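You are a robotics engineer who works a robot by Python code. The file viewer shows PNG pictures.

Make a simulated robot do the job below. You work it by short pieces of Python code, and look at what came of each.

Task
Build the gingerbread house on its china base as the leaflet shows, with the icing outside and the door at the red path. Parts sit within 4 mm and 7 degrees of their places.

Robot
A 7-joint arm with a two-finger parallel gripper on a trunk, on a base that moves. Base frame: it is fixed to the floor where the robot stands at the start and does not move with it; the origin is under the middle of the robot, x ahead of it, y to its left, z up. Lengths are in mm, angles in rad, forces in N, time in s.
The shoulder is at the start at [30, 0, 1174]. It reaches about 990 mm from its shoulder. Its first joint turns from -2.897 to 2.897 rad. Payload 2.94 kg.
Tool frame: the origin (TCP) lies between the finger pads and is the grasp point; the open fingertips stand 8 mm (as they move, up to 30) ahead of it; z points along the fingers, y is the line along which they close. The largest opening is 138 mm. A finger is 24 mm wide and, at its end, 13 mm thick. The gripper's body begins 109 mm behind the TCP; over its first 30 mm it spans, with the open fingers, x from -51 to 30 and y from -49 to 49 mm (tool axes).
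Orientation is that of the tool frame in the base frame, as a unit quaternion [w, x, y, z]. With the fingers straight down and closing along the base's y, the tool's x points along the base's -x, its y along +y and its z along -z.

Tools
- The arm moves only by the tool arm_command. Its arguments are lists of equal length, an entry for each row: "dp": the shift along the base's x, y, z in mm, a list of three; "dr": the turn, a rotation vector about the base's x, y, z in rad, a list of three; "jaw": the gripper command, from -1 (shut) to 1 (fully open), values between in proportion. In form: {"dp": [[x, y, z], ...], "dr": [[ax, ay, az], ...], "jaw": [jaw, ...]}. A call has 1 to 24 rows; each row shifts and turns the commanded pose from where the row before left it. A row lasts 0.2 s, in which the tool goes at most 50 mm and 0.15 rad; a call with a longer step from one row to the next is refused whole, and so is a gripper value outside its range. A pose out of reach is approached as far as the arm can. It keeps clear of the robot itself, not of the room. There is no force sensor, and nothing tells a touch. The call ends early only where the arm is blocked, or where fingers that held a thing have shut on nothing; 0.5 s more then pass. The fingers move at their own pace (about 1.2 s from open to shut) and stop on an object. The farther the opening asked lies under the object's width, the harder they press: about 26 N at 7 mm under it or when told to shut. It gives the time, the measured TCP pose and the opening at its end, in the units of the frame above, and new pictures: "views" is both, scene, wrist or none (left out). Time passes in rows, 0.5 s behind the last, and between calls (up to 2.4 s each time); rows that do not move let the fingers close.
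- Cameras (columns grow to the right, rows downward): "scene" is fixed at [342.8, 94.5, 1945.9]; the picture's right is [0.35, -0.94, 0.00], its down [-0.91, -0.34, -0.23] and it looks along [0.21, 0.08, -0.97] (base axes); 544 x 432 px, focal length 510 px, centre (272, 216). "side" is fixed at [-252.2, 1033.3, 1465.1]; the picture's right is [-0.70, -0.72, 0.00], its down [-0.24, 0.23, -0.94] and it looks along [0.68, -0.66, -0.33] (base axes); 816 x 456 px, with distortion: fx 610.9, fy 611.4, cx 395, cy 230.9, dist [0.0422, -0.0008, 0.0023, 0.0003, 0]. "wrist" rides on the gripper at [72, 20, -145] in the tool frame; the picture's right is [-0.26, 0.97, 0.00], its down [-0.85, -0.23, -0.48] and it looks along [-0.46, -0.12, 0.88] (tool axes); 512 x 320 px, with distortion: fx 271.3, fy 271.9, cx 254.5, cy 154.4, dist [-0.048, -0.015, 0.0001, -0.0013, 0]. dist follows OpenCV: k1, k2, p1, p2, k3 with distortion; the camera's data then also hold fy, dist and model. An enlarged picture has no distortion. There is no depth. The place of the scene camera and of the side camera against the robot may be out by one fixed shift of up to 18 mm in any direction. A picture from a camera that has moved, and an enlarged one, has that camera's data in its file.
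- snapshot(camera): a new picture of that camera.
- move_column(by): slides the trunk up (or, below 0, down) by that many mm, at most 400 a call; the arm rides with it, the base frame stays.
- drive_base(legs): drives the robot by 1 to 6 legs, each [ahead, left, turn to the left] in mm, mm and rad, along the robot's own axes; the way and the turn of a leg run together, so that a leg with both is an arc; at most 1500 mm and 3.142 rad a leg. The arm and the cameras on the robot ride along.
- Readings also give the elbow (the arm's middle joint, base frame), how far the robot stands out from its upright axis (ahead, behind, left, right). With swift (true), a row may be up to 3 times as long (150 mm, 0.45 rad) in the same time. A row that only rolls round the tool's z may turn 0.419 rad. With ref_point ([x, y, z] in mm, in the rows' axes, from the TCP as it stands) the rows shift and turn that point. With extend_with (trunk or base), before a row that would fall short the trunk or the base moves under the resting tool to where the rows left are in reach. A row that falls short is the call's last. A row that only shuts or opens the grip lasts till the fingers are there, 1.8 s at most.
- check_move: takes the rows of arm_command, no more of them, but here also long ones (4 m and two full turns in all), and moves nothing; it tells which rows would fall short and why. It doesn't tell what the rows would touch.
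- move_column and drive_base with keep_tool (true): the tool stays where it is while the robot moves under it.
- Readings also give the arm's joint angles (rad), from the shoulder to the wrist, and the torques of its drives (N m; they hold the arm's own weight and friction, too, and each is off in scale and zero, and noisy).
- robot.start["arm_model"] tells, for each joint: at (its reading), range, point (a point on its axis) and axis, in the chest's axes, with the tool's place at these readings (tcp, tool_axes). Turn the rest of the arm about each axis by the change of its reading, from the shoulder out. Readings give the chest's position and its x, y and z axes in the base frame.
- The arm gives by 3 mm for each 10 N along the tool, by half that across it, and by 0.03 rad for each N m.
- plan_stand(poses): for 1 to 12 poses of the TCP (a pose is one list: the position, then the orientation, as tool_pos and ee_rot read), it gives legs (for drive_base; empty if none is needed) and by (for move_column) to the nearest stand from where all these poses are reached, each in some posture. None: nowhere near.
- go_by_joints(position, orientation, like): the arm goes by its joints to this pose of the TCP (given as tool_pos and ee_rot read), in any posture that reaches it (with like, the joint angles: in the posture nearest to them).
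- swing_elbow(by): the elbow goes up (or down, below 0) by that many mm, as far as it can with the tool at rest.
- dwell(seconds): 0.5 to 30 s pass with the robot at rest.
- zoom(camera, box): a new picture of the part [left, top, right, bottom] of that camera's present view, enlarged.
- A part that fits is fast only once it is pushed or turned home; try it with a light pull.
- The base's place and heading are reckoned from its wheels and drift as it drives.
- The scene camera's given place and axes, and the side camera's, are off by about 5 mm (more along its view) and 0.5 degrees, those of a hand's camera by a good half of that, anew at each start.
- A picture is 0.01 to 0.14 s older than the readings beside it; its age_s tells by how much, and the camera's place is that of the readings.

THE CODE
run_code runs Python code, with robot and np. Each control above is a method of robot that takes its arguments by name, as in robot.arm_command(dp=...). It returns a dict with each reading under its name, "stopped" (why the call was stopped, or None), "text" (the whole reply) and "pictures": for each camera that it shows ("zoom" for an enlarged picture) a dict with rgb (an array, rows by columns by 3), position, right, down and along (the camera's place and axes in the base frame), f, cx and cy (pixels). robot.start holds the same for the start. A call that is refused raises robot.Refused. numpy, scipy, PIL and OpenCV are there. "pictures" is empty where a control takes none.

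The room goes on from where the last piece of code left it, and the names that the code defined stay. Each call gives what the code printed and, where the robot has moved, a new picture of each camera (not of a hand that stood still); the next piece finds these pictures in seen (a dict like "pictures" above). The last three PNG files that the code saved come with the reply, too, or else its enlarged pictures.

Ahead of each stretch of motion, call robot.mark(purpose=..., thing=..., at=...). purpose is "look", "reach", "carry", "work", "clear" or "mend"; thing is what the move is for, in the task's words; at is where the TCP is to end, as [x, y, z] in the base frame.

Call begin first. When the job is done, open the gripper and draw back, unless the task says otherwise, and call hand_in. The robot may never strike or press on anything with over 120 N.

Request:
begin()

```text
The code runs in /workdir/runs/start0.
t: 0.0
tool_pos: [397.3, 148.0, 1213.6]
ee_rot: [0.0, 0.0, 1.0, 0.0]
opening: 138.1
joint angles: [0.223, 0.045, 0.627, 1.763, -0.028, 1.342, 0.41]
joint torques: [0.59, -6.71, -0.17, -11.59, 0.0, -0.01, 0.02]
elbow: [77.1, 9.9, 1534.1]
trunk travel left (down, up): [-394.0, 60.0]
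robot x, y, heading: [-4.1, -4.2, -0.002]
stands out: [449.0, 283.0, 283.0, 283.0]
chest position: [-0.1, -0.0, 1173.2]
chest axes: [[1.0, 0.0, 0.0], [0.0, 1.0, 0.0], [0.0, 0.0, 1.0]]
at 0 s; pictures: scene, wrist, side
```

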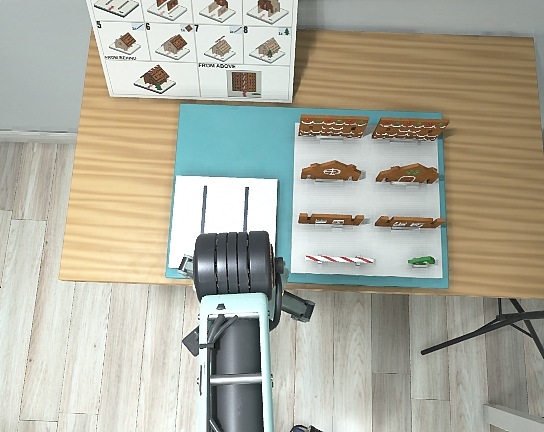

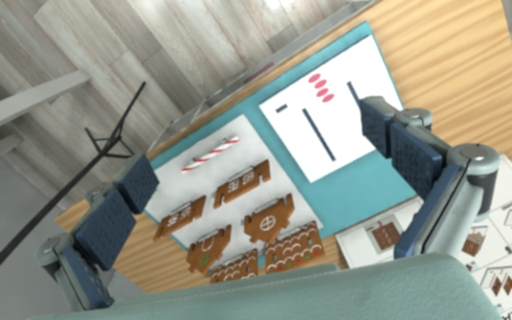

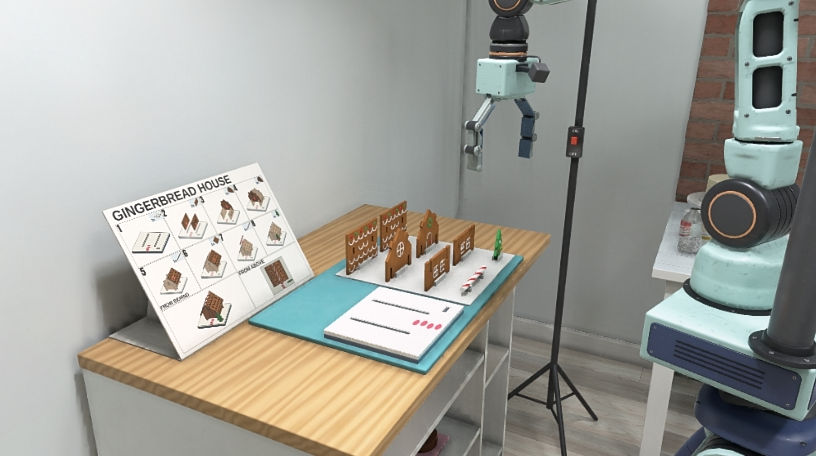

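```python
from PIL import Image
import json
print(robot.start.keys())
print({k:v for k,v in robot.start.items() if k not in('pictures',)})
for k,p in robot.start['pictures'].items():
    print(k,{a:b for a,b in p.items() if a!='rgb'})
def Z(cam,box,name):
    r=robot.zoom(camera=cam,box=box)
    p=r['pictures']['zoom']
    Image.fromarray(p['rgb']).save(name+'.png')
    print(name,p['rgb'].shape,{a:b for a,b in p.items() if a!='rgb'})
    return p
z1=Z('side',[95,155,325,365],'z1')
z2=Z('scene',[90,0,300,110],'z2')
```

```text
dict_keys(['stopped', 'text', 't', 'tool_pos', 'ee_rot', 'opening', 'joint angles', 'joint torques', 'elbow', 'trunk travel left (down, up)', 'robot x, y, heading', 'stands out', 'chest position', 'chest axes', 'pictures', 'arm_model'])
{'stopped': None, 'text': 't: 0.0\ntool_pos: [397.3, 148.0, 1213.6]\nee_rot: [0.0, 0.0, 1.0, 0.0]\nopening: 138.1\njoint angles: [0.223, 0.045, 0.627, 1.763, -0.028, 1.342, 0.41]\njoint torques: [0.59, -6.71, -0.17, -11.59, 0.0, -0.01, 0.02]\nelbow: [77.1, 9.9, 1534.1]\ntrunk travel left (down, up): [-394.0, 60.0]\nrobot x, y, heading: [-4.1, -4.2, -0.002]\nstands out: [449.0, 283.0, 283.0, 283.0]\nchest position: [-0.1, -0.0, 1173.2]\nchest axes: [[1.0, 0.0, 0.0], [0.0, 1.0, 0.0], [0.0, 0.0, 1.0]]', 't': 0.0, 'tool_pos': [397.3, 148.0, 1213.6], 'ee_rot': [0.0, 0.0, 1.0, 0.0], 'opening': 138.1, 'joint angles': [0.223, 0.045, 0.627, 1.763, -0.028, 1.342, 0.41], 'joint torques': [0.59, -6.71, -0.17, -11.59, 0.0, -0.01, 0.02], 'elbow': [77.1, 9.9, 1534.1], 'trunk travel left (down, up)': [-394.0, 60.0], 'robot x, y, heading': [-4.1, -4.2, -0.002], 'stands out': [449.0, 283.0, 283.0, 283.0], 'chest position': [-0.1, -0.0, 1173.2], 'chest axes': [[1.0, 0.0, 0.0], [0.0, 1.0, 0.0], [0.0, 0.0, 1.0]], 'arm_model': {'at': [0.22323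, 0.04555, 0.62727, 1.76243, -0.02758, 1.34216, 0.4098], 'range': [[-2.86234, 2.86234], [-1.46608, 2.05949], [-2.56563, 2.56563], [0.03491, 2.56563], [-2.86234, 2.86234], [-2.00713, 2.00713], [-3.00197, 3.00197]], 'point': [[30.0, 0.0, -140.0], [30.0, 0.0, 0.0], [34.8, -1.1, 107.9], [77.4, 9.8, 358.4], [185.0, 55.5, 366.3], [397.6, 147.9, 312.4], [397.6, 147.9, 242.4]], 'axis': [[0.0, 0.0, -1.0], [0.2213, 0.9752, 0.0], [0.0444, -0.0101, 0.999], [-0.3926, 0.9193, 0.0267], [0.8934, 0.3881, -0.2264], [-0.3984, 0.9172, -0.0001], [0.0002, -0.0001, -1.0]], 'slides': [False, False, False, False, False, False, False], 'tcp': [397.6, 147.9, 40.4], 'tool_axes': [[-1.0, 0.0, -0.0002], [0.0, 1.0, -0.0001], [0.0002, -0.0001, -1.0]]}}
scene {'position': array([ 342.8,   94.5, 1945.9]), 'right': array([ 0.3514, -0.9362,  0.    ]), 'down': array([-0.9114, -0.3421, -0.2289]), 'along': array([ 0.2143,  0.0805, -0.9734]), 'f': 510.5, 'cx': 272.0, 'cy': 216.0, 'age_s': 0.037}
wrist {'position': array([ 326.3,  165.3, 1359.7]), 'right': array([2.626e-01, 9.649e-01, 9.000e-04]), 'down': array([ 0.8486, -0.2313,  0.4758]), 'along': array([ 0.4592, -0.1242, -0.8796]), 'f': 271.3, 'cx': 254.5, 'cy': 154.4, 'fy': 271.9, 'dist': array([-0.048 , -0.015 ,  0.0001, -0.0013,  0.    ]), 'model': 'radial', 'age_s': 0.045}
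side {'position': array([-252.2, 1033.3, 1465.1]), 'right': array([-0.6958, -0.7183,  0.    ]), 'down': array([-0.2402,  0.2327, -0.9424]), 'along': array([ 0.6769, -0.6557, -0.3344]), 'f': 610.9, 'cx': 395.0, 'cy': 230.9, 'fy': 611.4, 'dist': array([ 0.0422, -0.0008,  0.0023,  0.0003,  0.    ]), 'model': 'radial', 'age_s': 0.023}
z1 (453, 816, 3) {'position': array([-252.2, 1033.3, 1465.1]), 'right': array([-0.6958, -0.7183,  0.    ]), 'down': array([-0.2402,  0.2327, -0.9424]), 'along': array([ 0.6769, -0.6557, -0.3344]), 'f': 1321.4, 'cx': 804.7, 'cy': 163.9, 'age_s': 0.023}
z2 (432, 544, 3) {'position': array([ 342.8,   94.5, 1945.9]), 'right': array([ 0.3514, -0.9362,  0.    ]), 'down': array([-0.9114, -0.3421, -0.2289]), 'along': array([ 0.2143,  0.0805, -0.9734]), 'f': 1322.4, 'cx': 471.5, 'cy': 559.5, 'age_s': 0.037}
at 0 s; pictures: z1.png, z2.png
```

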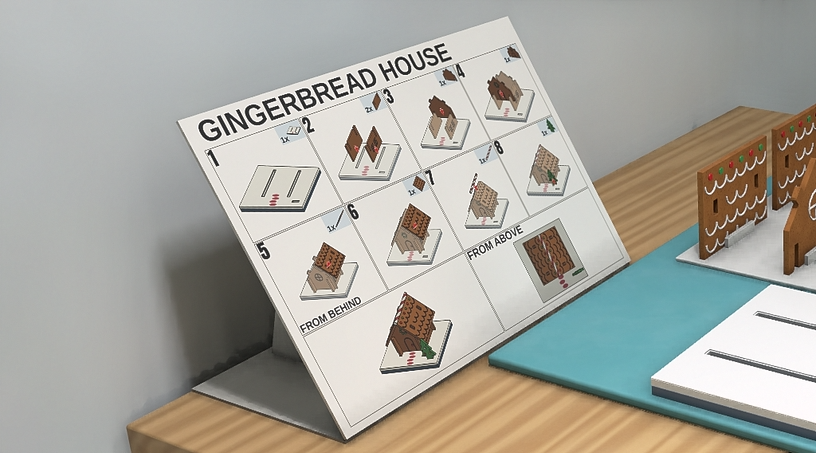

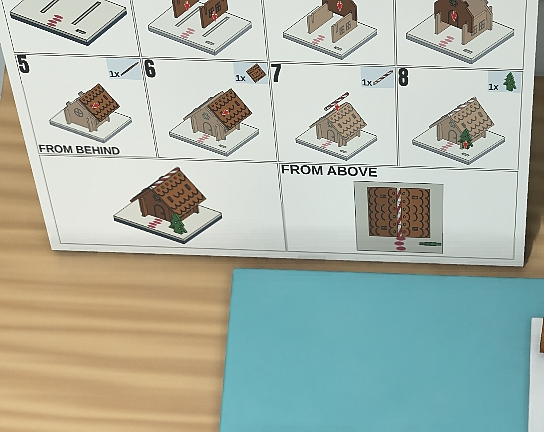

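```python
a=Z('side',[110,195,210,260],'a')
b=Z('side',[185,175,285,235],'b')
c=Z('side',[135,235,235,305],'c')
```

```text
a (453, 816, 3) {'position': array([-252.2, 1033.3, 1465.1]), 'right': array([-0.6958, -0.7183,  0.    ]), 'down': array([-0.2402,  0.2327, -0.9424]), 'along': array([ 0.6769, -0.6557, -0.3344]), 'f': 4271.6, 'cx': 2040.2, 'cy': 251.0, 'age_s': 0.023}
b (453, 816, 3) {'position': array([-252.2, 1033.3, 1465.1]), 'right': array([-0.6958, -0.7183,  0.    ]), 'down': array([-0.2402,  0.2327, -0.9424]), 'along': array([ 0.6769, -0.6557, -0.3344]), 'f': 4614.0, 'cx': 1612.4, 'cy': 421.8, 'age_s': 0.023}
c (453, 816, 3) {'position': array([-252.2, 1033.3, 1465.1]), 'right': array([-0.6958, -0.7183,  0.    ]), 'down': array([-0.2402,  0.2327, -0.9424]), 'along': array([ 0.6769, -0.6557, -0.3344]), 'f': 3962.5, 'cx': 1762.3, 'cy': -25.0, 'age_s': 0.023}
at 0 s; pictures: a.png, b.png, c.png
```

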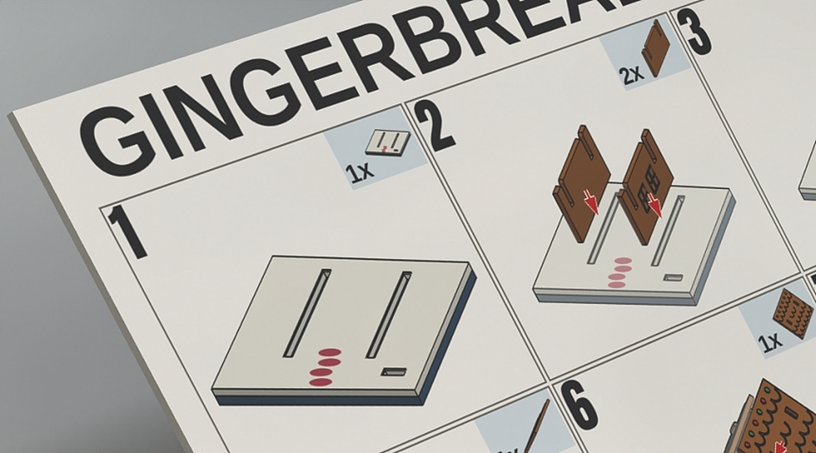

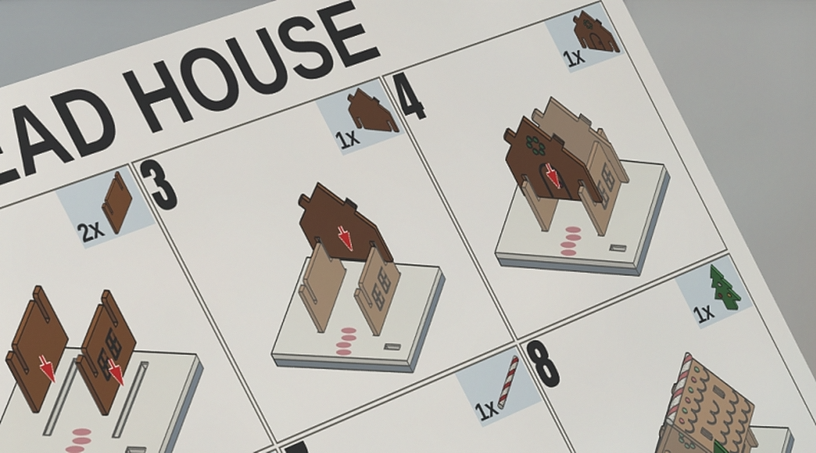

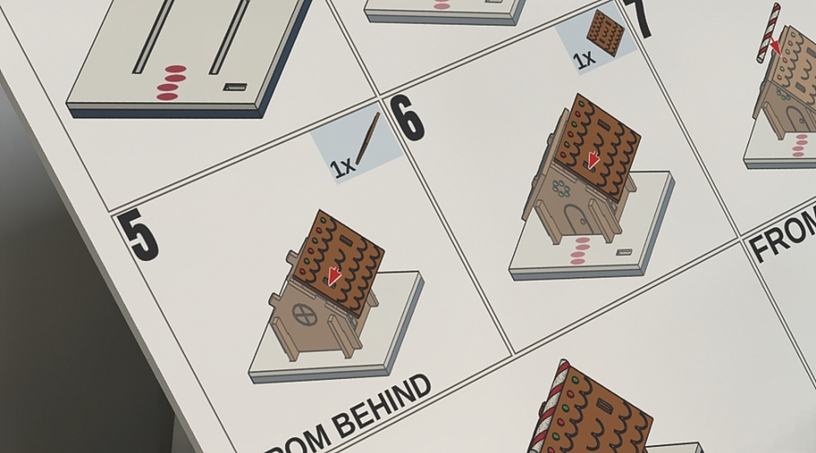

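```python
a=Z('scene',[95,0,195,62],'a')
b=Z('scene',[195,0,295,64],'b')
c=Z('scene',[125,58,275,105],'c')
```

```text
a (432, 544, 3) {'position': array([ 342.8,   94.5, 1945.9]), 'right': array([ 0.3514, -0.9362,  0.    ]), 'down': array([-0.9114, -0.3421, -0.2289]), 'along': array([ 0.2143,  0.0805, -0.9734]), 'f': 2777.1, 'cx': 962.9, 'cy': 1175.0, 'age_s': 0.037}
b (432, 544, 3) {'position': array([ 342.8,   94.5, 1945.9]), 'right': array([ 0.3514, -0.9362,  0.    ]), 'down': array([-0.9114, -0.3421, -0.2289]), 'along': array([ 0.2143,  0.0805, -0.9734]), 'f': 2777.1, 'cx': 418.9, 'cy': 1175.0, 'age_s': 0.037}
c (432, 544, 3) {'position': array([ 342.8,   94.5, 1945.9]), 'right': array([ 0.3514, -0.9362,  0.    ]), 'down': array([-0.9114, -0.3421, -0.2289]), 'along': array([ 0.2143,  0.0805, -0.9734]), 'f': 1851.4, 'cx': 533.1, 'cy': 703.8, 'age_s': 0.037}
at 0 s; pictures: a.png, b.png, c.png
```

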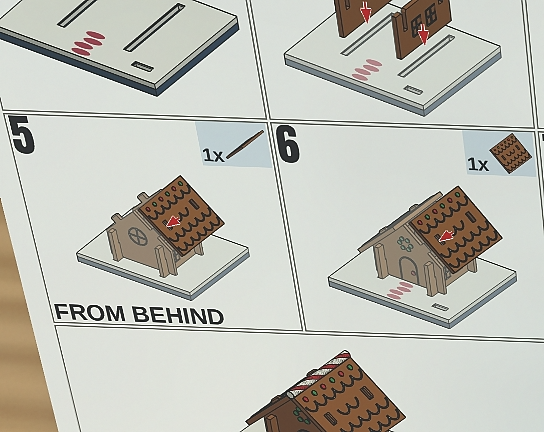

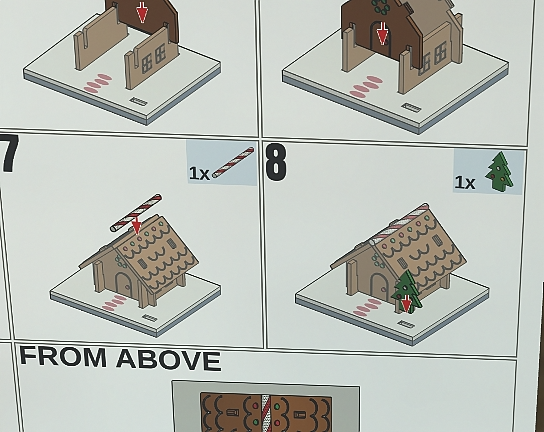

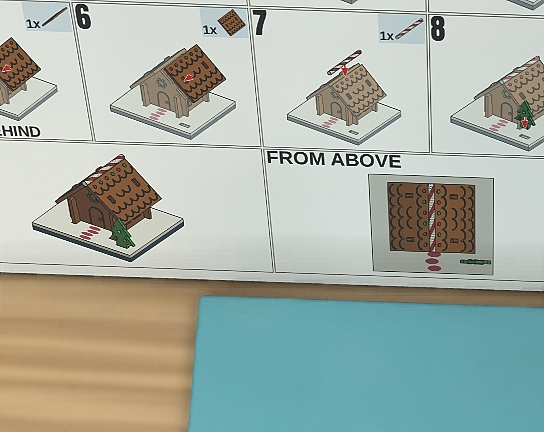

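```python
a=Z('scene',[285,105,455,285],'a')
b=Z('side',[330,195,520,305],'b')
c=Z('side',[315,275,475,365],'c')
```

```text
a (432, 544, 3) {'position': array([ 342.8,   94.5, 1945.9]), 'right': array([ 0.3514, -0.9362,  0.    ]), 'down': array([-0.9114, -0.3421, -0.2289]), 'along': array([ 0.2143,  0.0805, -0.9734]), 'f': 1225.2, 'cx': 36.8, 'cy': 266.4, 'age_s': 0.037}
b (453, 816, 3) {'position': array([-252.2, 1033.3, 1465.1]), 'right': array([-0.6958, -0.7183,  0.    ]), 'down': array([-0.2402,  0.2327, -0.9424]), 'along': array([ 0.6769, -0.6557, -0.3344]), 'f': 2517.3, 'cx': 284.8, 'cy': 147.9, 'age_s': 0.023}
c (453, 816, 3) {'position': array([-252.2, 1033.3, 1465.1]), 'right': array([-0.6958, -0.7183,  0.    ]), 'down': array([-0.2402,  0.2327, -0.9424]), 'along': array([ 0.6769, -0.6557, -0.3344]), 'f': 3087.2, 'cx': 407.9, 'cy': -222.3, 'age_s': 0.023}
at 0 s; pictures: a.png, b.png, c.png
```

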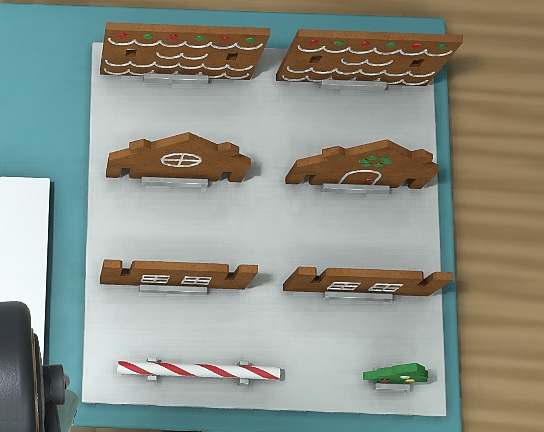

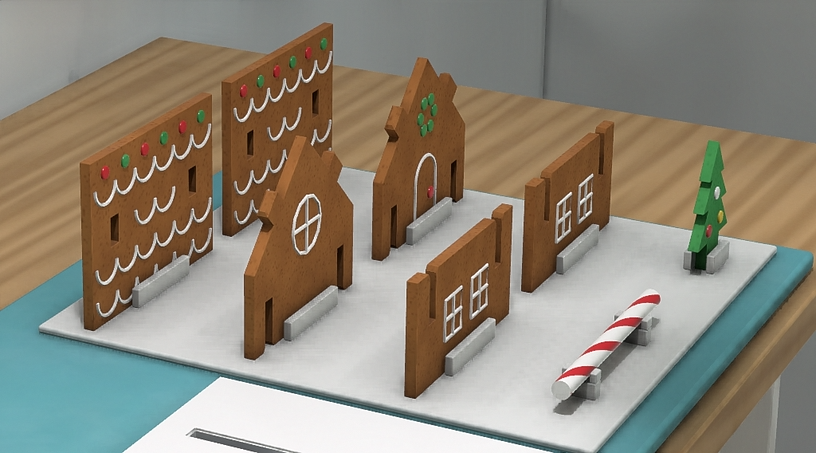

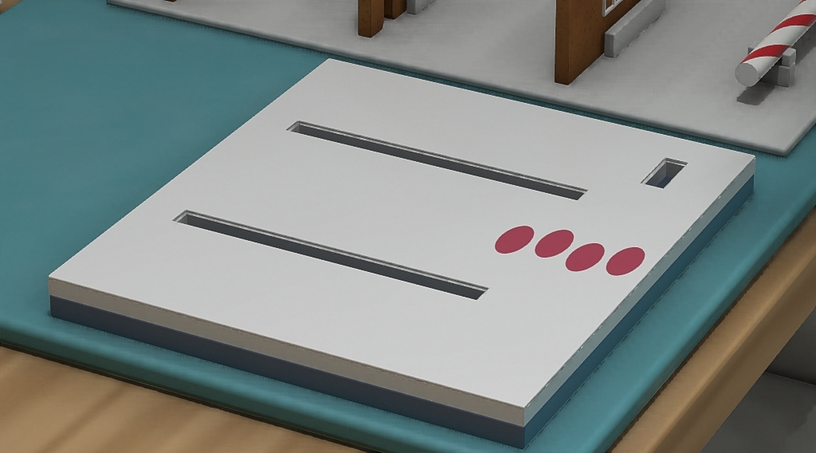

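```python
import cv2, time, pickle
from scipy.spatial.transform import Rotation as Rot
from PIL import ImageDraw
SZ={'scene':(544,432),'side':(816,456),'wrist':(512,320)}
def camd(p):
    R=np.array([p['right'],p['down'],p['along']],float)
    u,s,vt=np.linalg.svd(R); R=u@vt
    return dict(pos=np.array(p['position'],float),R=R,f=p['f'],cx=p['cx'],cy=p['cy'])
def mosaic(cam,box,k=6,verbose=False):
    W,H=SZ[cam]; w=W/k; h=H/k
    l,t,r,b=box
    nx=max(1,int(np.ceil((r-l-w)/(w*0.85)))+1); ny=max(1,int(np.ceil((b-t-h)/(h*0.85)))+1)
    xs=np.linspace(l,r-w,nx) if nx>1 else [min(max(0,(l+r-w)/2),W-w)]; ys=np.linspace(t,b-h,ny) if ny>1 else [min(max(0,(t+b-h)/2),H-h)]
    ps=[]
    for y in ys:
        for x in xs:
            p=robot.zoom(camera=cam,box=[float(x),float(y),float(x+w),float(y+h)])['pictures']['zoom']; ps.append(p)
            if verbose: print(x,y,p['rgb'].shape,p['f'],p['cx'],p['cy'],p['position'],p['along'])
    f=np.median([p['f'] for p in ps])
    u0=min(-p['cx']/p['f'] for p in ps); u1=max((p['rgb'].shape[1]-p['cx'])/p['f'] for p in ps)
    v0=min(-p['cy']/p['f'] for p in ps); v1=max((p['rgb'].shape[0]-p['cy'])/p['f'] for p in ps)
    cx=-u0*f; cy=-v0*f; Wm=int((u1-u0)*f)+1; Hm=int((v1-v0)*f)+1
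    acc=np.zeros((Hm,Wm,3),np.float32); wt=np.zeros((Hm,Wm),np.float32)
    for p in ps:
        s=f/p['f']; 
        M=np.array([[s,0,cx-s*p['cx']+0.5*s-0.5],[0,s,cy-s*p['cy']+0.5*s-0.5]])
        hh,ww=p['rgb'].shape[:2]
        m=np.minimum.outer(np.minimum(np.arange(hh),np.arange(hh)[::-1]),np.minimum(np.arange(ww),np.arange(ww)[::-1])).astype(np.float32); m=np.clip(m-1,0,30)
        a=cv2.warpAffine(p['rgb'].astype(np.float32),M,(Wm,Hm),flags=cv2.INTER_LINEAR); mm=cv2.warpAffine(m,M,(Wm,Hm))
        acc+=a*mm[...,None]; wt+=mm
    im=(acc/np.maximum(wt,1e-6)[...,None]).clip(0,255).astype(np.uint8)
    d=camd(ps[0]); d.update(f=f,cx=cx,cy=cy,im=im,cam=cam)
    return d
t0=time.time()
V={}
V['sc0']=mosaic('scene',[160,100,460,290],verbose=True)
print(time.time()-t0,V['sc0']['im'].shape)
Image.fromarray(V['sc0']['im']).save('a.png')
```

```text
160.0 100.0 (432, 544, 3) 3061.8 671.8 695.8 [ 342.8   94.5 1945.9] [ 0.2143  0.0805 -0.9734]
229.77777777777777 100.0 (432, 544, 3) 3062.9 253.4 696.0 [ 342.8   94.5 1945.9] [ 0.2143  0.0805 -0.9734]
299.55555555555554 100.0 (432, 544, 3) 3062.9 -165.4 696.0 [ 342.8   94.5 1945.9] [ 0.2143  0.0805 -0.9734]
369.3333333333333 100.0 (432, 544, 3) 3061.8 -583.6 695.8 [ 342.8   94.5 1945.9] [ 0.2143  0.0805 -0.9734]
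160.0 159.0 (432, 544, 3) 3061.8 671.8 342.0 [ 342.8   94.5 1945.9] [ 0.2143  0.0805 -0.9734]
229.77777777777777 159.0 (432, 544, 3) 3062.9 253.4 342.0 [ 342.8   94.5 1945.9] [ 0.2143  0.0805 -0.9734]
299.55555555555554 159.0 (432, 544, 3) 3062.9 -165.4 342.0 [ 342.8   94.5 1945.9] [ 0.2143  0.0805 -0.9734]
369.3333333333333 159.0 (432, 544, 3) 3061.8 -583.6 342.0 [ 342.8   94.5 1945.9] [ 0.2143  0.0805 -0.9734]
160.0 218.0 (432, 544, 3) 3061.8 671.8 -11.9 [ 342.8   94.5 1945.9] [ 0.2143  0.0805 -0.9734]
229.77777777777777 218.0 (432, 544, 3) 3062.9 253.4 -12.0 [ 342.8   94.5 1945.9] [ 0.2143  0.0805 -0.9734]
299.55555555555554 218.0 (432, 544, 3) 3062.9 -165.4 -12.0 [ 342.8   94.5 1945.9] [ 0.2143  0.0805 -0.9734]
369.3333333333333 218.0 (432, 544, 3) 3061.8 -583.6 -11.9 [ 342.8   94.5 1945.9] [ 0.2143  0.0805 -0.9734]
5.5525901317596436 (1140, 1800, 3)
at 0 s; pictures: a.png
```

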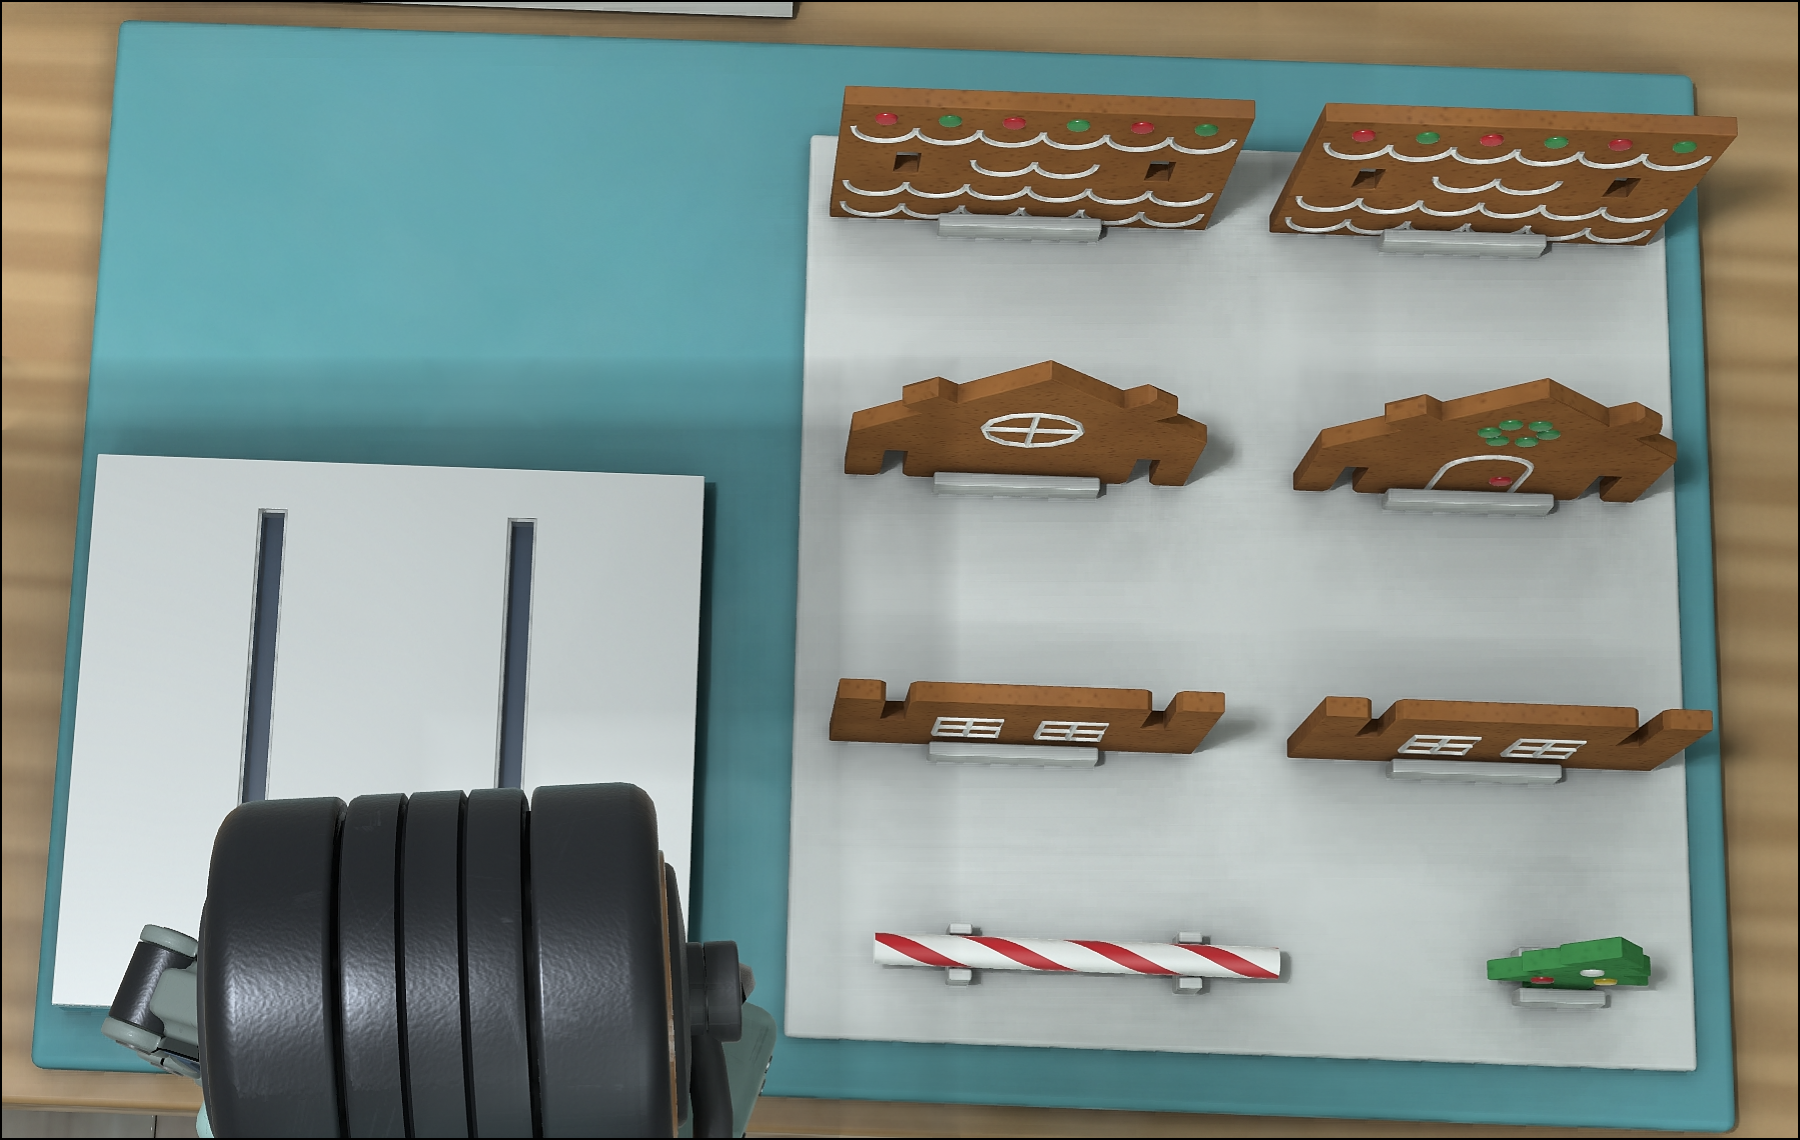

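```python
V['sd0']=mosaic('side',[315,195,525,365],verbose=True)
Image.fromarray(V['sd0']['im']).save('a.png')
V['w0']=mosaic('wrist',[140,25,410,290],k=5,verbose=True)
Image.fromarray(V['w0']['im']).save('b.png')
for k in V: print(k,V[k]['im'].shape,V[k]['f'],V[k]['cx'],V[k]['cy'])
```

```text
315.0 195.0 (453, 816, 3) 3639.8 479.2 213.9 [-252.2 1033.3 1465.1] [ 0.6769 -0.6557 -0.3344]
389.0 195.0 (453, 816, 3) 3639.8 39.2 213.9 [-252.2 1033.3 1465.1] [ 0.6769 -0.6557 -0.3344]
315.0 242.0 (453, 816, 3) 3647.6 479.6 -66.2 [-252.2 1033.3 1465.1] [ 0.6769 -0.6557 -0.3344]
389.0 242.0 (453, 816, 3) 3643.7 39.0 -65.7 [-252.2 1033.3 1465.1] [ 0.6769 -0.6557 -0.3344]
315.0 289.0 (453, 816, 3) 3659.4 479.6 -347.4 [-252.2 1033.3 1465.1] [ 0.6769 -0.6557 -0.3344]
389.0 289.0 (453, 816, 3) 3651.5 38.5 -345.6 [-252.2 1033.3 1465.1] [ 0.6769 -0.6557 -0.3344]
140.0 25.0 (320, 512, 3) 1303.4 565.7 634.4 [ 326.3  165.3 1359.7] [ 0.4592 -0.1242 -0.8796]
223.8 25.0 (320, 512, 3) 1316.6 153.8 637.6 [ 326.3  165.3 1359.7] [ 0.4592 -0.1242 -0.8796]
307.6 25.0 (320, 512, 3) 1272.2 -247.9 627.7 [ 326.3  165.3 1359.7] [ 0.4592 -0.1242 -0.8796]
140.0 75.25 (320, 512, 3) 1336.1 571.2 394.5 [ 326.3  165.3 1359.7] [ 0.4592 -0.1242 -0.8796]
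223.8 75.25 (320, 512, 3) 1344.0 152.9 394.9 [ 326.3  165.3 1359.7] [ 0.4592 -0.1242 -0.8796]
307.6 75.25 (320, 512, 3) 1304.6 -256.3 391.5 [ 326.3  165.3 1359.7] [ 0.4592 -0.1242 -0.8796]
140.0 125.5 (320, 512, 3) 1343.3 571.7 144.5 [ 326.3  165.3 1359.7] [ 0.4592 -0.1242 -0.8796]
223.8 125.5 (320, 512, 3) 1350.8 153.1 144.4 [ 326.3  165.3 1359.7] [ 0.4592 -0.1242 -0.8796]
307.6 125.5 (320, 512, 3) 1315.2 -258.4 144.5 [ 326.3  165.3 1359.7] [ 0.4592 -0.1242 -0.8796]
140.0 175.75 (320, 512, 3) 1336.1 571.2 -105.4 [ 326.3  165.3 1359.7] [ 0.4592 -0.1242 -0.8796]
223.8 175.75 (320, 512, 3) 1344.0 152.9 -105.9 [ 326.3  165.3 1359.7] [ 0.4592 -0.1242 -0.8796]
307.6 175.75 (320, 512, 3) 1303.4 -256.1 -101.6 [ 326.3  165.3 1359.7] [ 0.4592 -0.1242 -0.8796]
140.0 226.0 (320, 512, 3) 1299.7 565.3 -343.5 [ 326.3  165.3 1359.7] [ 0.4592 -0.1242 -0.8796]
223.8 226.0 (320, 512, 3) 1312.8 154.1 -347.0 [ 326.3  165.3 1359.7] [ 0.4592 -0.1242 -0.8796]
307.6 226.0 (320, 512, 3) 1265.2 -246.0 -335.3 [ 326.3  165.3 1359.7] [ 0.4592 -0.1242 -0.8796]
sc0 (1140, 1800, 3) 3062.3500000000004 671.9206773793194 695.9249885688157
sd0 (1012, 1259, 3) 3645.6499999999996 479.97018517500953 214.2437867465245
w0 (1331, 1360, 3) 1315.2 572.0416711548819 648.9160823769847
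at 0 s; pictures: a.png, b.png
```

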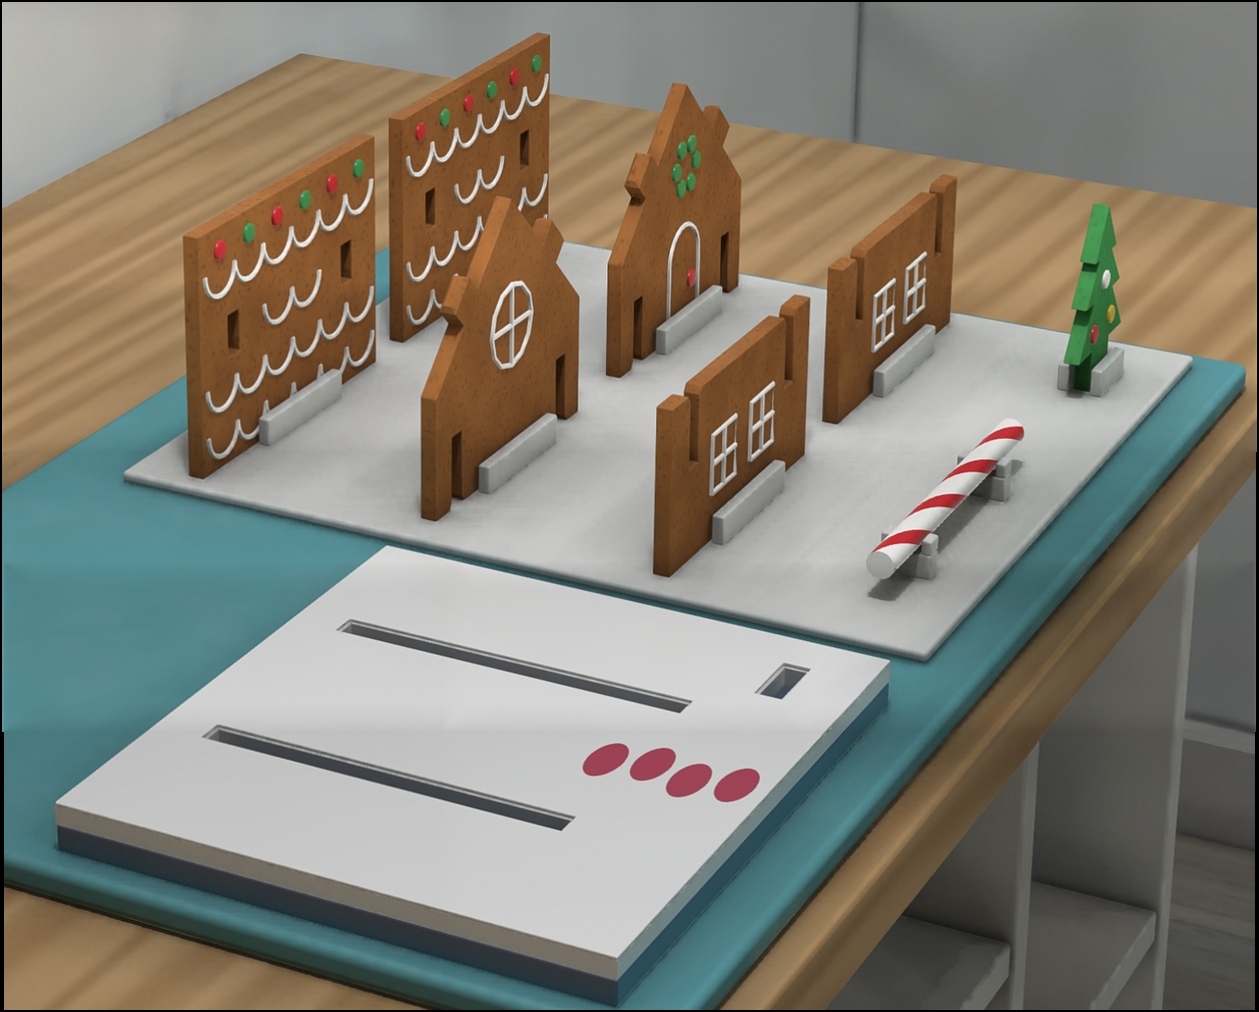

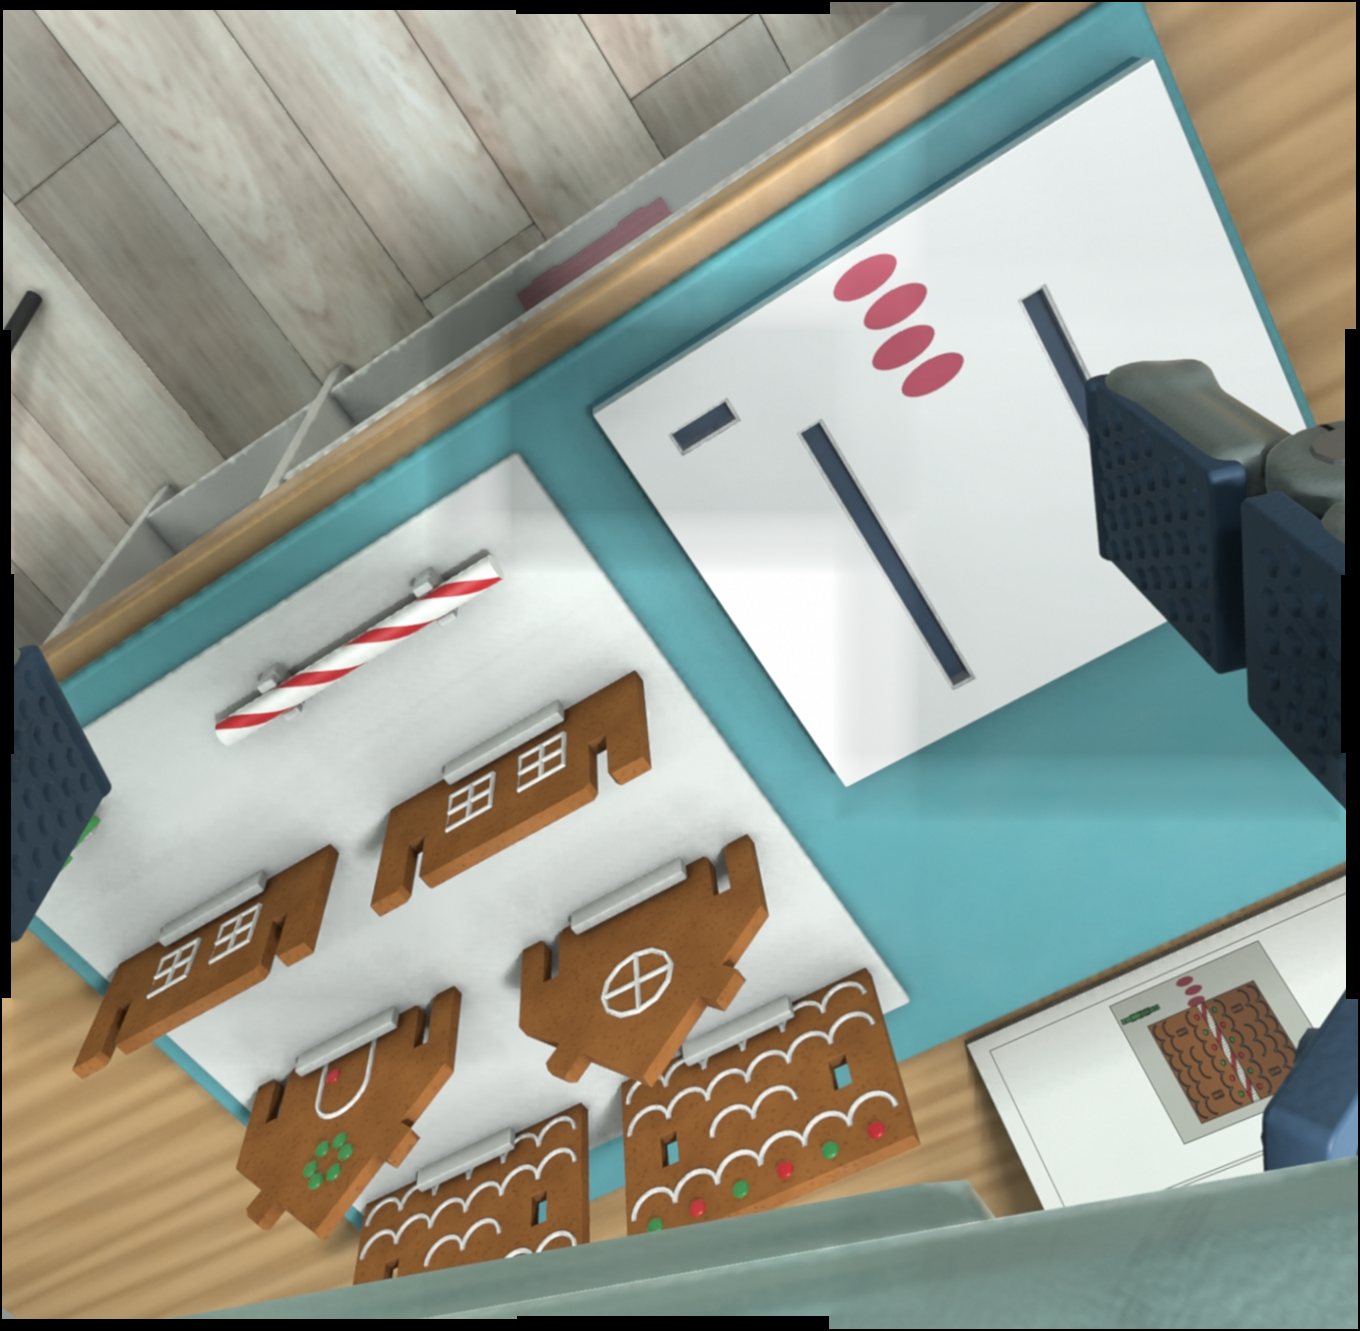

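```python
from scipy.optimize import least_squares
np.set_printoptions(precision=2,suppress=True,linewidth=160)
OBS={
'Bfr':{'sc0':(704,477),'sd0':(388,546),'w0':(846,786)},
'Bfl':{'sc0':(98,454),'sd0':(56,802)},
'Bnl':{'sc0':(52,1003),'sd0':(616,958),'w0':(1154,60)},
'Bnr':{'sd0':(890,660),'w0':(593,413)},
'Tnl':{'sc0':(785,1035),'sd0':(926,656),'w0':(518,454)},
'Tnr':{'sc0':(1696,1069),'sd0':(1192,356)},
'Tfl':{'sc0':(811,136),'sd0':(124,474),'w0':(909,1000)},
'r1a':{'sc0':(886,119),'sd0':(219,249),'w0':(876,1130)},
'r1b':{'sc0':(950,121),'sd0':(249,232),'w0':(829,1150)},
'r1c':{'sc0':(1014,123),'sd0':(277,215),'w0':(785,1170)},
'r1d':{'sc0':(1078,126),'sd0':(305,199),'w0':(741,1189)},
'r1e':{'sc0':(1142,128),'sd0':(332,183),'w0':(697,1208)},
'r1f':{'sc0':(1206,130),'sd0':(358,168)},
'r2a':{'sc0':(1363,136),'sd0':(420,131)},
'r2f':{'sc0':(1684,147),'sd0':(536,63)},
'knob':{'sc0':(1500,481),'sd0':(691,278),'w0':(333,1076)},
'SRfl':{'sc0':(508,518),'sd0':(336,630),'w0':(975,679)},
'SRfr':{'sc0':(537,519),'sd0':(349,619),'w0':(953,690)},
'SRnl':{'sd0':(683,713),'w0':(821,419)},
'SRnr':{'sd0':(693,701),'w0':(798,433)},
'SLfl':{'sc0':(258,508),'sd0':(202,737)},
'SLfr':{'sc0':(288,509),'sd0':(217,725)},
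'SLnl':{'sd0':(564,831),'w0':(1045,284)},
'SLnr':{'sd0':(576,817),'w0':(1018,299)},
'w1bl':{'sc0':(829,740),'sd0':(670,577),'w0':(637,671)},
'w1tl':{'sc0':(838,697),'sd0':(672,411),'w0':(650,754)},
'w1tr':{'sc0':(1225,711),'sd0':(810,298),'w0':(371,904)},
'w2bl':{'sc0':(1287,757),'sd0':(837,423),'w0':(332,844)},
'w2tl':{'sc0':(1327,714),'sd0':(843,268),'w0':(308,940)},
'w2tr':{'sc0':(1712,729),'sd0':(957,178),'w0':(74,1068)},
'g1bl':{'sc0':(844,473),'sd0':(436,520),'w0':(749,835)},
'g1c':{'sc0':(1033,430),'sd0':(512,324),'w0':(637,982)},
'g1ap':{'sc0':(1052,378),'sd0':(510,200)},
'g2bl':{'sc0':(1293,489),'sd0':(620,377),'w0':(456,986)},
'g2ap':{'sc0':(1550,396),'sd0':(686,85)},
'treeW':{'sc0':(1592,972),'sd0':(1106,278)},
'treeR':{'sc0':(1542,980),'sd0':(1094,334)},
'treeY':{'sc0':(1605,982),'sd0':(1111,314)},
}
def proj(c,P):
    P=np.asarray(P,float); q=(P-c['pos'])@c['R'].T
    return np.stack([c['cx']+c['f']*q[...,0]/q[...,2],c['cy']+c['f']*q[...,1]/q[...,2]],-1)
def ray(c,uv):
    d=np.array([(uv[0]-c['cx'])/c['f'],(uv[1]-c['cy'])/c['f'],1.0])@c['R']; return d/np.linalg.norm(d)
def tri(cs,uvs):
    A=np.zeros((3,3));b=np.zeros(3)
    for c,uv in zip(cs,uvs):
        d=ray(c,uv);M=np.eye(3)-np.outer(d,d);A+=M;b+=M@c['pos']
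    return np.linalg.solve(A,b)
def adj(c,dp,dr):
    d=dict(c); d['pos']=c['pos']+dp; d['R']=c['R']@Rot.from_rotvec(dr).as_matrix().T; return d
names=list(OBS)
P0=np.array([tri([V[k] for k in OBS[n]],OBS[n].values()) for n in names])
def cams(x):
    return {'sc0':adj(V['sc0'],x[0:3]+x[18:21],x[3:6]),'sd0':adj(V['sd0'],x[6:9]+x[18:21],x[9:12]),'w0':adj(V['w0'],x[12:15],x[15:18])}
def res(x):
    C=cams(x); P=x[21:].reshape(-1,3); r=[]
    for n,p in zip(names,P):
        for k,uv in OBS[n].items(): r+=list((proj(C[k],p)-uv)/1.0)
    r+=list(x[0:3]/4)+list(x[3:6]/0.006)+list(x[6:9]/4)+list(x[9:12]/0.006)+list(x[12:15]/2)+list(x[15:18]/0.0035)+list(x[18:21]/9)
    return np.array(r)
s=least_squares(res,np.r_[np.zeros(21),P0.ravel()],loss='soft_l1',x_scale='jac')
print(s.x[:21].reshape(-1,3)*np.array([1,1000,1,1000,1,1000,1])[:,None])
C=cams(s.x); PT=dict(zip(names,s.x[21:].reshape(-1,3)))
for n in names: print(n,PT[n],[ (proj(C[k],PT[n])-uv).round(1).tolist() for k,uv in OBS[n].items()])
```

```text
[[-0.08 -0.07  2.93]
 [-0.41 -3.31 -1.78]
 [ 1.39 -0.43 -3.84]
 [ 3.87  1.36 -0.01]
 [-0.31  0.13  0.1 ]
 [ 0.97  1.98  1.37]
 [ 8.56 -2.64 -2.13]]
Bfr [669.36 196.41 884.76] [[-0.0, 0.2], [-0.3, -0.1], [-0.2, -0.0]]
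Bfl [600.37 405.44 885.19] [[0.1, 0.3], [-0.2, -0.1]]
Bnl [410.3  343.02 883.81] [[-1.1, 0.2], [0.4, 0.1], [-0.2, 1.1]]
Bnr [479.   133.21 883.83] [[2.2, 0.3], [1.1, 1.0]]
Tnl [491.2   99.49 869.41] [[0.7, 0.3], [-0.9, -0.3], [0.2, -0.9]]
Tnr [ 592.05 -204.12  870.19] [[-0.1, -0.5], [0.7, 0.1]]
Tfl [813.53 206.46 871.39] [[0.3, 0.8], [-0.2, 0.2], [0.6, 0.8]]
r1a [788.54 174.55 965.3 ] [[0.1, -0.3], [0.6, 0.2], [0.5, -0.1]]
r1b [795.47 153.44 965.23] [[0.5, 0.2], [0.1, 0.1], [1.0, -0.0]]
r1c [802.46 132.65 965.37] [[0.2, 0.0], [0.1, 0.0], [0.3, -0.0]]
r1d [809.21 111.7  965.3 ] [[-0.0, -0.2], [0.1, -0.0], [-0.0, -0.1]]
r1e [816.22  90.68 965.27] [[0.3, 0.0], [0.2, -0.0], [0.5, -0.1]]
r1f [823.35  69.86 965.01] [[-0.0, -0.0], [0.0, 0.0]]
r2a [840.17  18.53 965.2 ] [[-0.1, -0.2], [0.3, 0.1]]
r2f [875.12 -86.35 964.94] [[-0.0, -0.1], [0.1, 0.0]]
knob [765.54 -73.21 893.96] [[0.3, 0.0], [0.2, -0.2], [0.7, -0.4]]
SRfl [630.24 257.29 884.87] [[0.4, -0.3], [0.3, 0.0], [0.5, -0.4]]
SRfr [633.64 247.65 884.55] [[-0.3, -0.6], [1.1, 0.4], [0.1, 0.3]]
SRnl [502.75 214.81 884.27] [[-0.7, -0.3], [-0.5, -0.6]]
SRnr [506.27 205.66 884.07] [[0.1, 0.0], [0.1, 0.1]]
SLfl [601.72 343.25 885.12] [[0.1, 0.5], [-0.4, -0.1]]
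SLfr [605.53 333.27 884.42] [[-0.1, -0.2], [0.2, 0.1]]
SLnl [474.19 300.82 884.42] [[-0.5, -0.2], [-0.4, -0.5]]
SLnr [477.62 291.31 884.17] [[0.7, 0.3], [0.6, 0.7]]
w1bl [596.28 121.2  872.07] [[0.1, -0.1], [-0.9, -0.4], [-0.7, -1.4]]
w1tl [595.81 121.91 939.31] [[-1.1, 0.2], [-0.5, 0.1], [-4.3, 0.6]]
w1tr [637.22  -2.69 938.73] [[0.1, 0.5], [-0.1, 0.2], [0.3, 0.5]]
w2bl [648.07 -34.93 872.2 ] [[0.0, -0.4], [0.0, -0.2], [-0.3, -0.7]]
w2tl [647.9  -34.87 939.92] [[-0.8, 0.3], [-0.5, 0.6], [-2.5, 2.3]]
w2tr [ 689.06 -158.75  938.47] [[0.1, 0.2], [-0.7, -0.2], [-0.2, -0.4]]
g1bl [692.42 150.06 873.11] [[-0.1, -0.2], [-0.3, -0.3], [-0.5, -0.6]]
g1c [711.18  90.47 932.58] [[0.1, 0.1], [-0.1, -0.1], [-0.0, -0.1]]
g1ap [712.21  90.54 984.18] [[-0.0, -0.0], [0.0, 0.0]]
g2bl [744.34  -6.18 872.62] [[-0.1, 0.0], [-0.6, -0.2], [-0.7, -0.3]]
g2ap [763.9  -65.86 984.44] [[-0.0, -0.0], [0.1, 0.0]]
treeW [ 600.31 -148.9   918.56] [[0.0, 0.1], [-0.2, -0.0]]
treeR [ 596.91 -138.45  897.21] [[-0.1, -0.3], [0.4, 0.1]]
treeY [ 603.41 -158.64  898.86] [[-0.0, -0.2], [0.2, 0.0]]
at 0 s; pictures: none, as the robot has not moved
```

```python
th=np.mean([np.arctan2(*(PT['Bfr']-PT['Bnr'])[[1,0]]),np.arctan2(*(PT['Bfl']-PT['Bnl'])[[1,0]])]); print(np.degrees(th))
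print(np.degrees(np.arctan2(*(PT['Tfl']-PT['Tnl'])[[1,0]])),np.degrees(np.arctan2(*(PT['Tnl']-PT['Tnr'])[[1,0]]))-90)
O=np.mean([PT[k] for k in['Bfr','Bfl','Bnl','Bnr']],0)
RL=Rot.from_euler('z',th).as_matrix()
def toL(P): return (np.asarray(P,float)-O)@RL
def toW(p): return np.asarray(p,float)@RL.T+O
for n in names: print(n,toL(PT[n]))
def rect(c,org,ex,ey,xr,yr,s=6,grid=10,tf=None):
    tf=tf or toW
    xs=np.arange(xr[0],xr[1],1/s); ys=np.arange(yr[1],yr[0],-1/s)
    X,Y=np.meshgrid(xs,ys); P=np.array(org,float)+X[...,None]*np.array(ex,float)+Y[...,None]*np.array(ey,float)
    uv=proj(c,tf(P)).astype(np.float32)-0.5
    im=cv2.remap(c['im'],uv[...,0],uv[...,1],cv2.INTER_CUBIC)
    I=Image.fromarray(im); d=ImageDraw.Draw(I,'RGBA')
    if grid:
        for x in np.arange(np.ceil(xr[0]/grid)*grid,xr[1],grid):
            d.line([((x-xr[0])*s,0),((x-xr[0])*s,I.size[1])],fill=(0,255,255,70)); d.text(((x-xr[0])*s+2,2),'%d'%x,fill=(255,255,0,255))
        for y in np.arange(np.ceil(yr[0]/grid)*grid,yr[1],grid):
            d.line([(0,(yr[1]-y)*s),(I.size[0],(yr[1]-y)*s)],fill=(0,255,255,70)); d.text((2,(yr[1]-y)*s+2),'%d'%y,fill=(255,255,0,255))
    return I
def hcat(L):
    H=max(i.size[1] for i in L); o=Image.new('RGB',(sum(i.size[0] for i in L),H)); x=0
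    for i in L: o.paste(i,(x,0)); x+=i.size[0]
    return o
def vcat(L):
    W=max(i.size[0] for i in L); o=Image.new('RGB',(W,sum(i.size[1] for i in L))); y=0
    for i in L: o.paste(i,(0,y)); y+=i.size[1]
    return o
g=toL(PT['g1ap']); w=(toL(PT['w1tl'])+toL(PT['w1tr']))/2; r=(toL(PT['r1a'])+toL(PT['r1f']))/2
hcat([rect(C[k],[g[0],g[1],-13],[0,-1,0],[0,0,1],(-72,72),(-6,122)) for k in('sd0','w0')]).save('a.png')
hcat([rect(C[k],[w[0],w[1],-13],[0,-1,0],[0,0,1],(-72,72),(-6,80)) for k in('sd0','w0')]).save('b.png')
hcat([rect(C[k],[r[0]+0.5,r[1],-13],[0,-1,0],[0,0,1],(-72,72),(-6,115)) for k in('sd0','w0')]).save('c.png')
```

```text
18.271625837838283
18.359637610061032 18.37607172647101
Bfr [ 100.15 -110.06    0.36]
Bfl [100.17 110.06   0.79]
Bnl [-99.89 110.39  -0.59]
Bnr [-100.43 -110.39   -0.57]
Tnl [ -99.42 -146.23  -14.99]
Tnr [ -98.84 -466.15  -14.21]
Tfl [ 240.2  -145.71  -13.01]
r1a [ 206.47 -168.18   80.9 ]
r1b [ 206.42 -190.4    80.84]
r1c [ 206.54 -212.33   80.97]
r1d [ 206.39 -234.34   80.9 ]
r1e [ 206.46 -256.5    80.88]
r1f [ 206.7  -278.51   80.61]
r2a [ 206.58 -332.53   80.81]
r2f [ 206.88 -443.07   80.54]
knob [ 106.95 -396.24    9.57]
SRfl [ 82.08 -39.98   0.47]
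SRfr [ 82.29 -50.2    0.16]
SRnl [-52.3  -40.35  -0.13]
SRnr [-51.82 -50.14  -0.32]
SLfl [81.96 50.59  0.72]
SLfr [82.45 39.91  0.03]
SLnl [-52.45  50.28   0.03]
SLnr [-52.17  40.18  -0.22]
w1bl [   7.17 -158.56  -12.33]
w1tl [   6.95 -157.75   54.91]
w1tr [   7.21 -289.04   54.33]
w2bl [   7.4  -323.06  -12.19]
w2tl [   7.26 -322.95   55.52]
w2tr [   7.51 -453.48   54.07]
g1bl [ 107.51 -161.3   -11.28]
g1c [ 106.64 -223.76   48.18]
g1ap [ 107.65 -224.03   99.78]
g2bl [ 107.83 -325.94  -11.77]
g2ap [ 107.69 -388.75  100.04]
treeW [ -73.69 -416.31   34.16]
treeR [ -73.64 -405.32   12.82]
treeY [ -73.8  -426.53   14.47]
at 0 s; pictures: a.png, b.png, c.png
```

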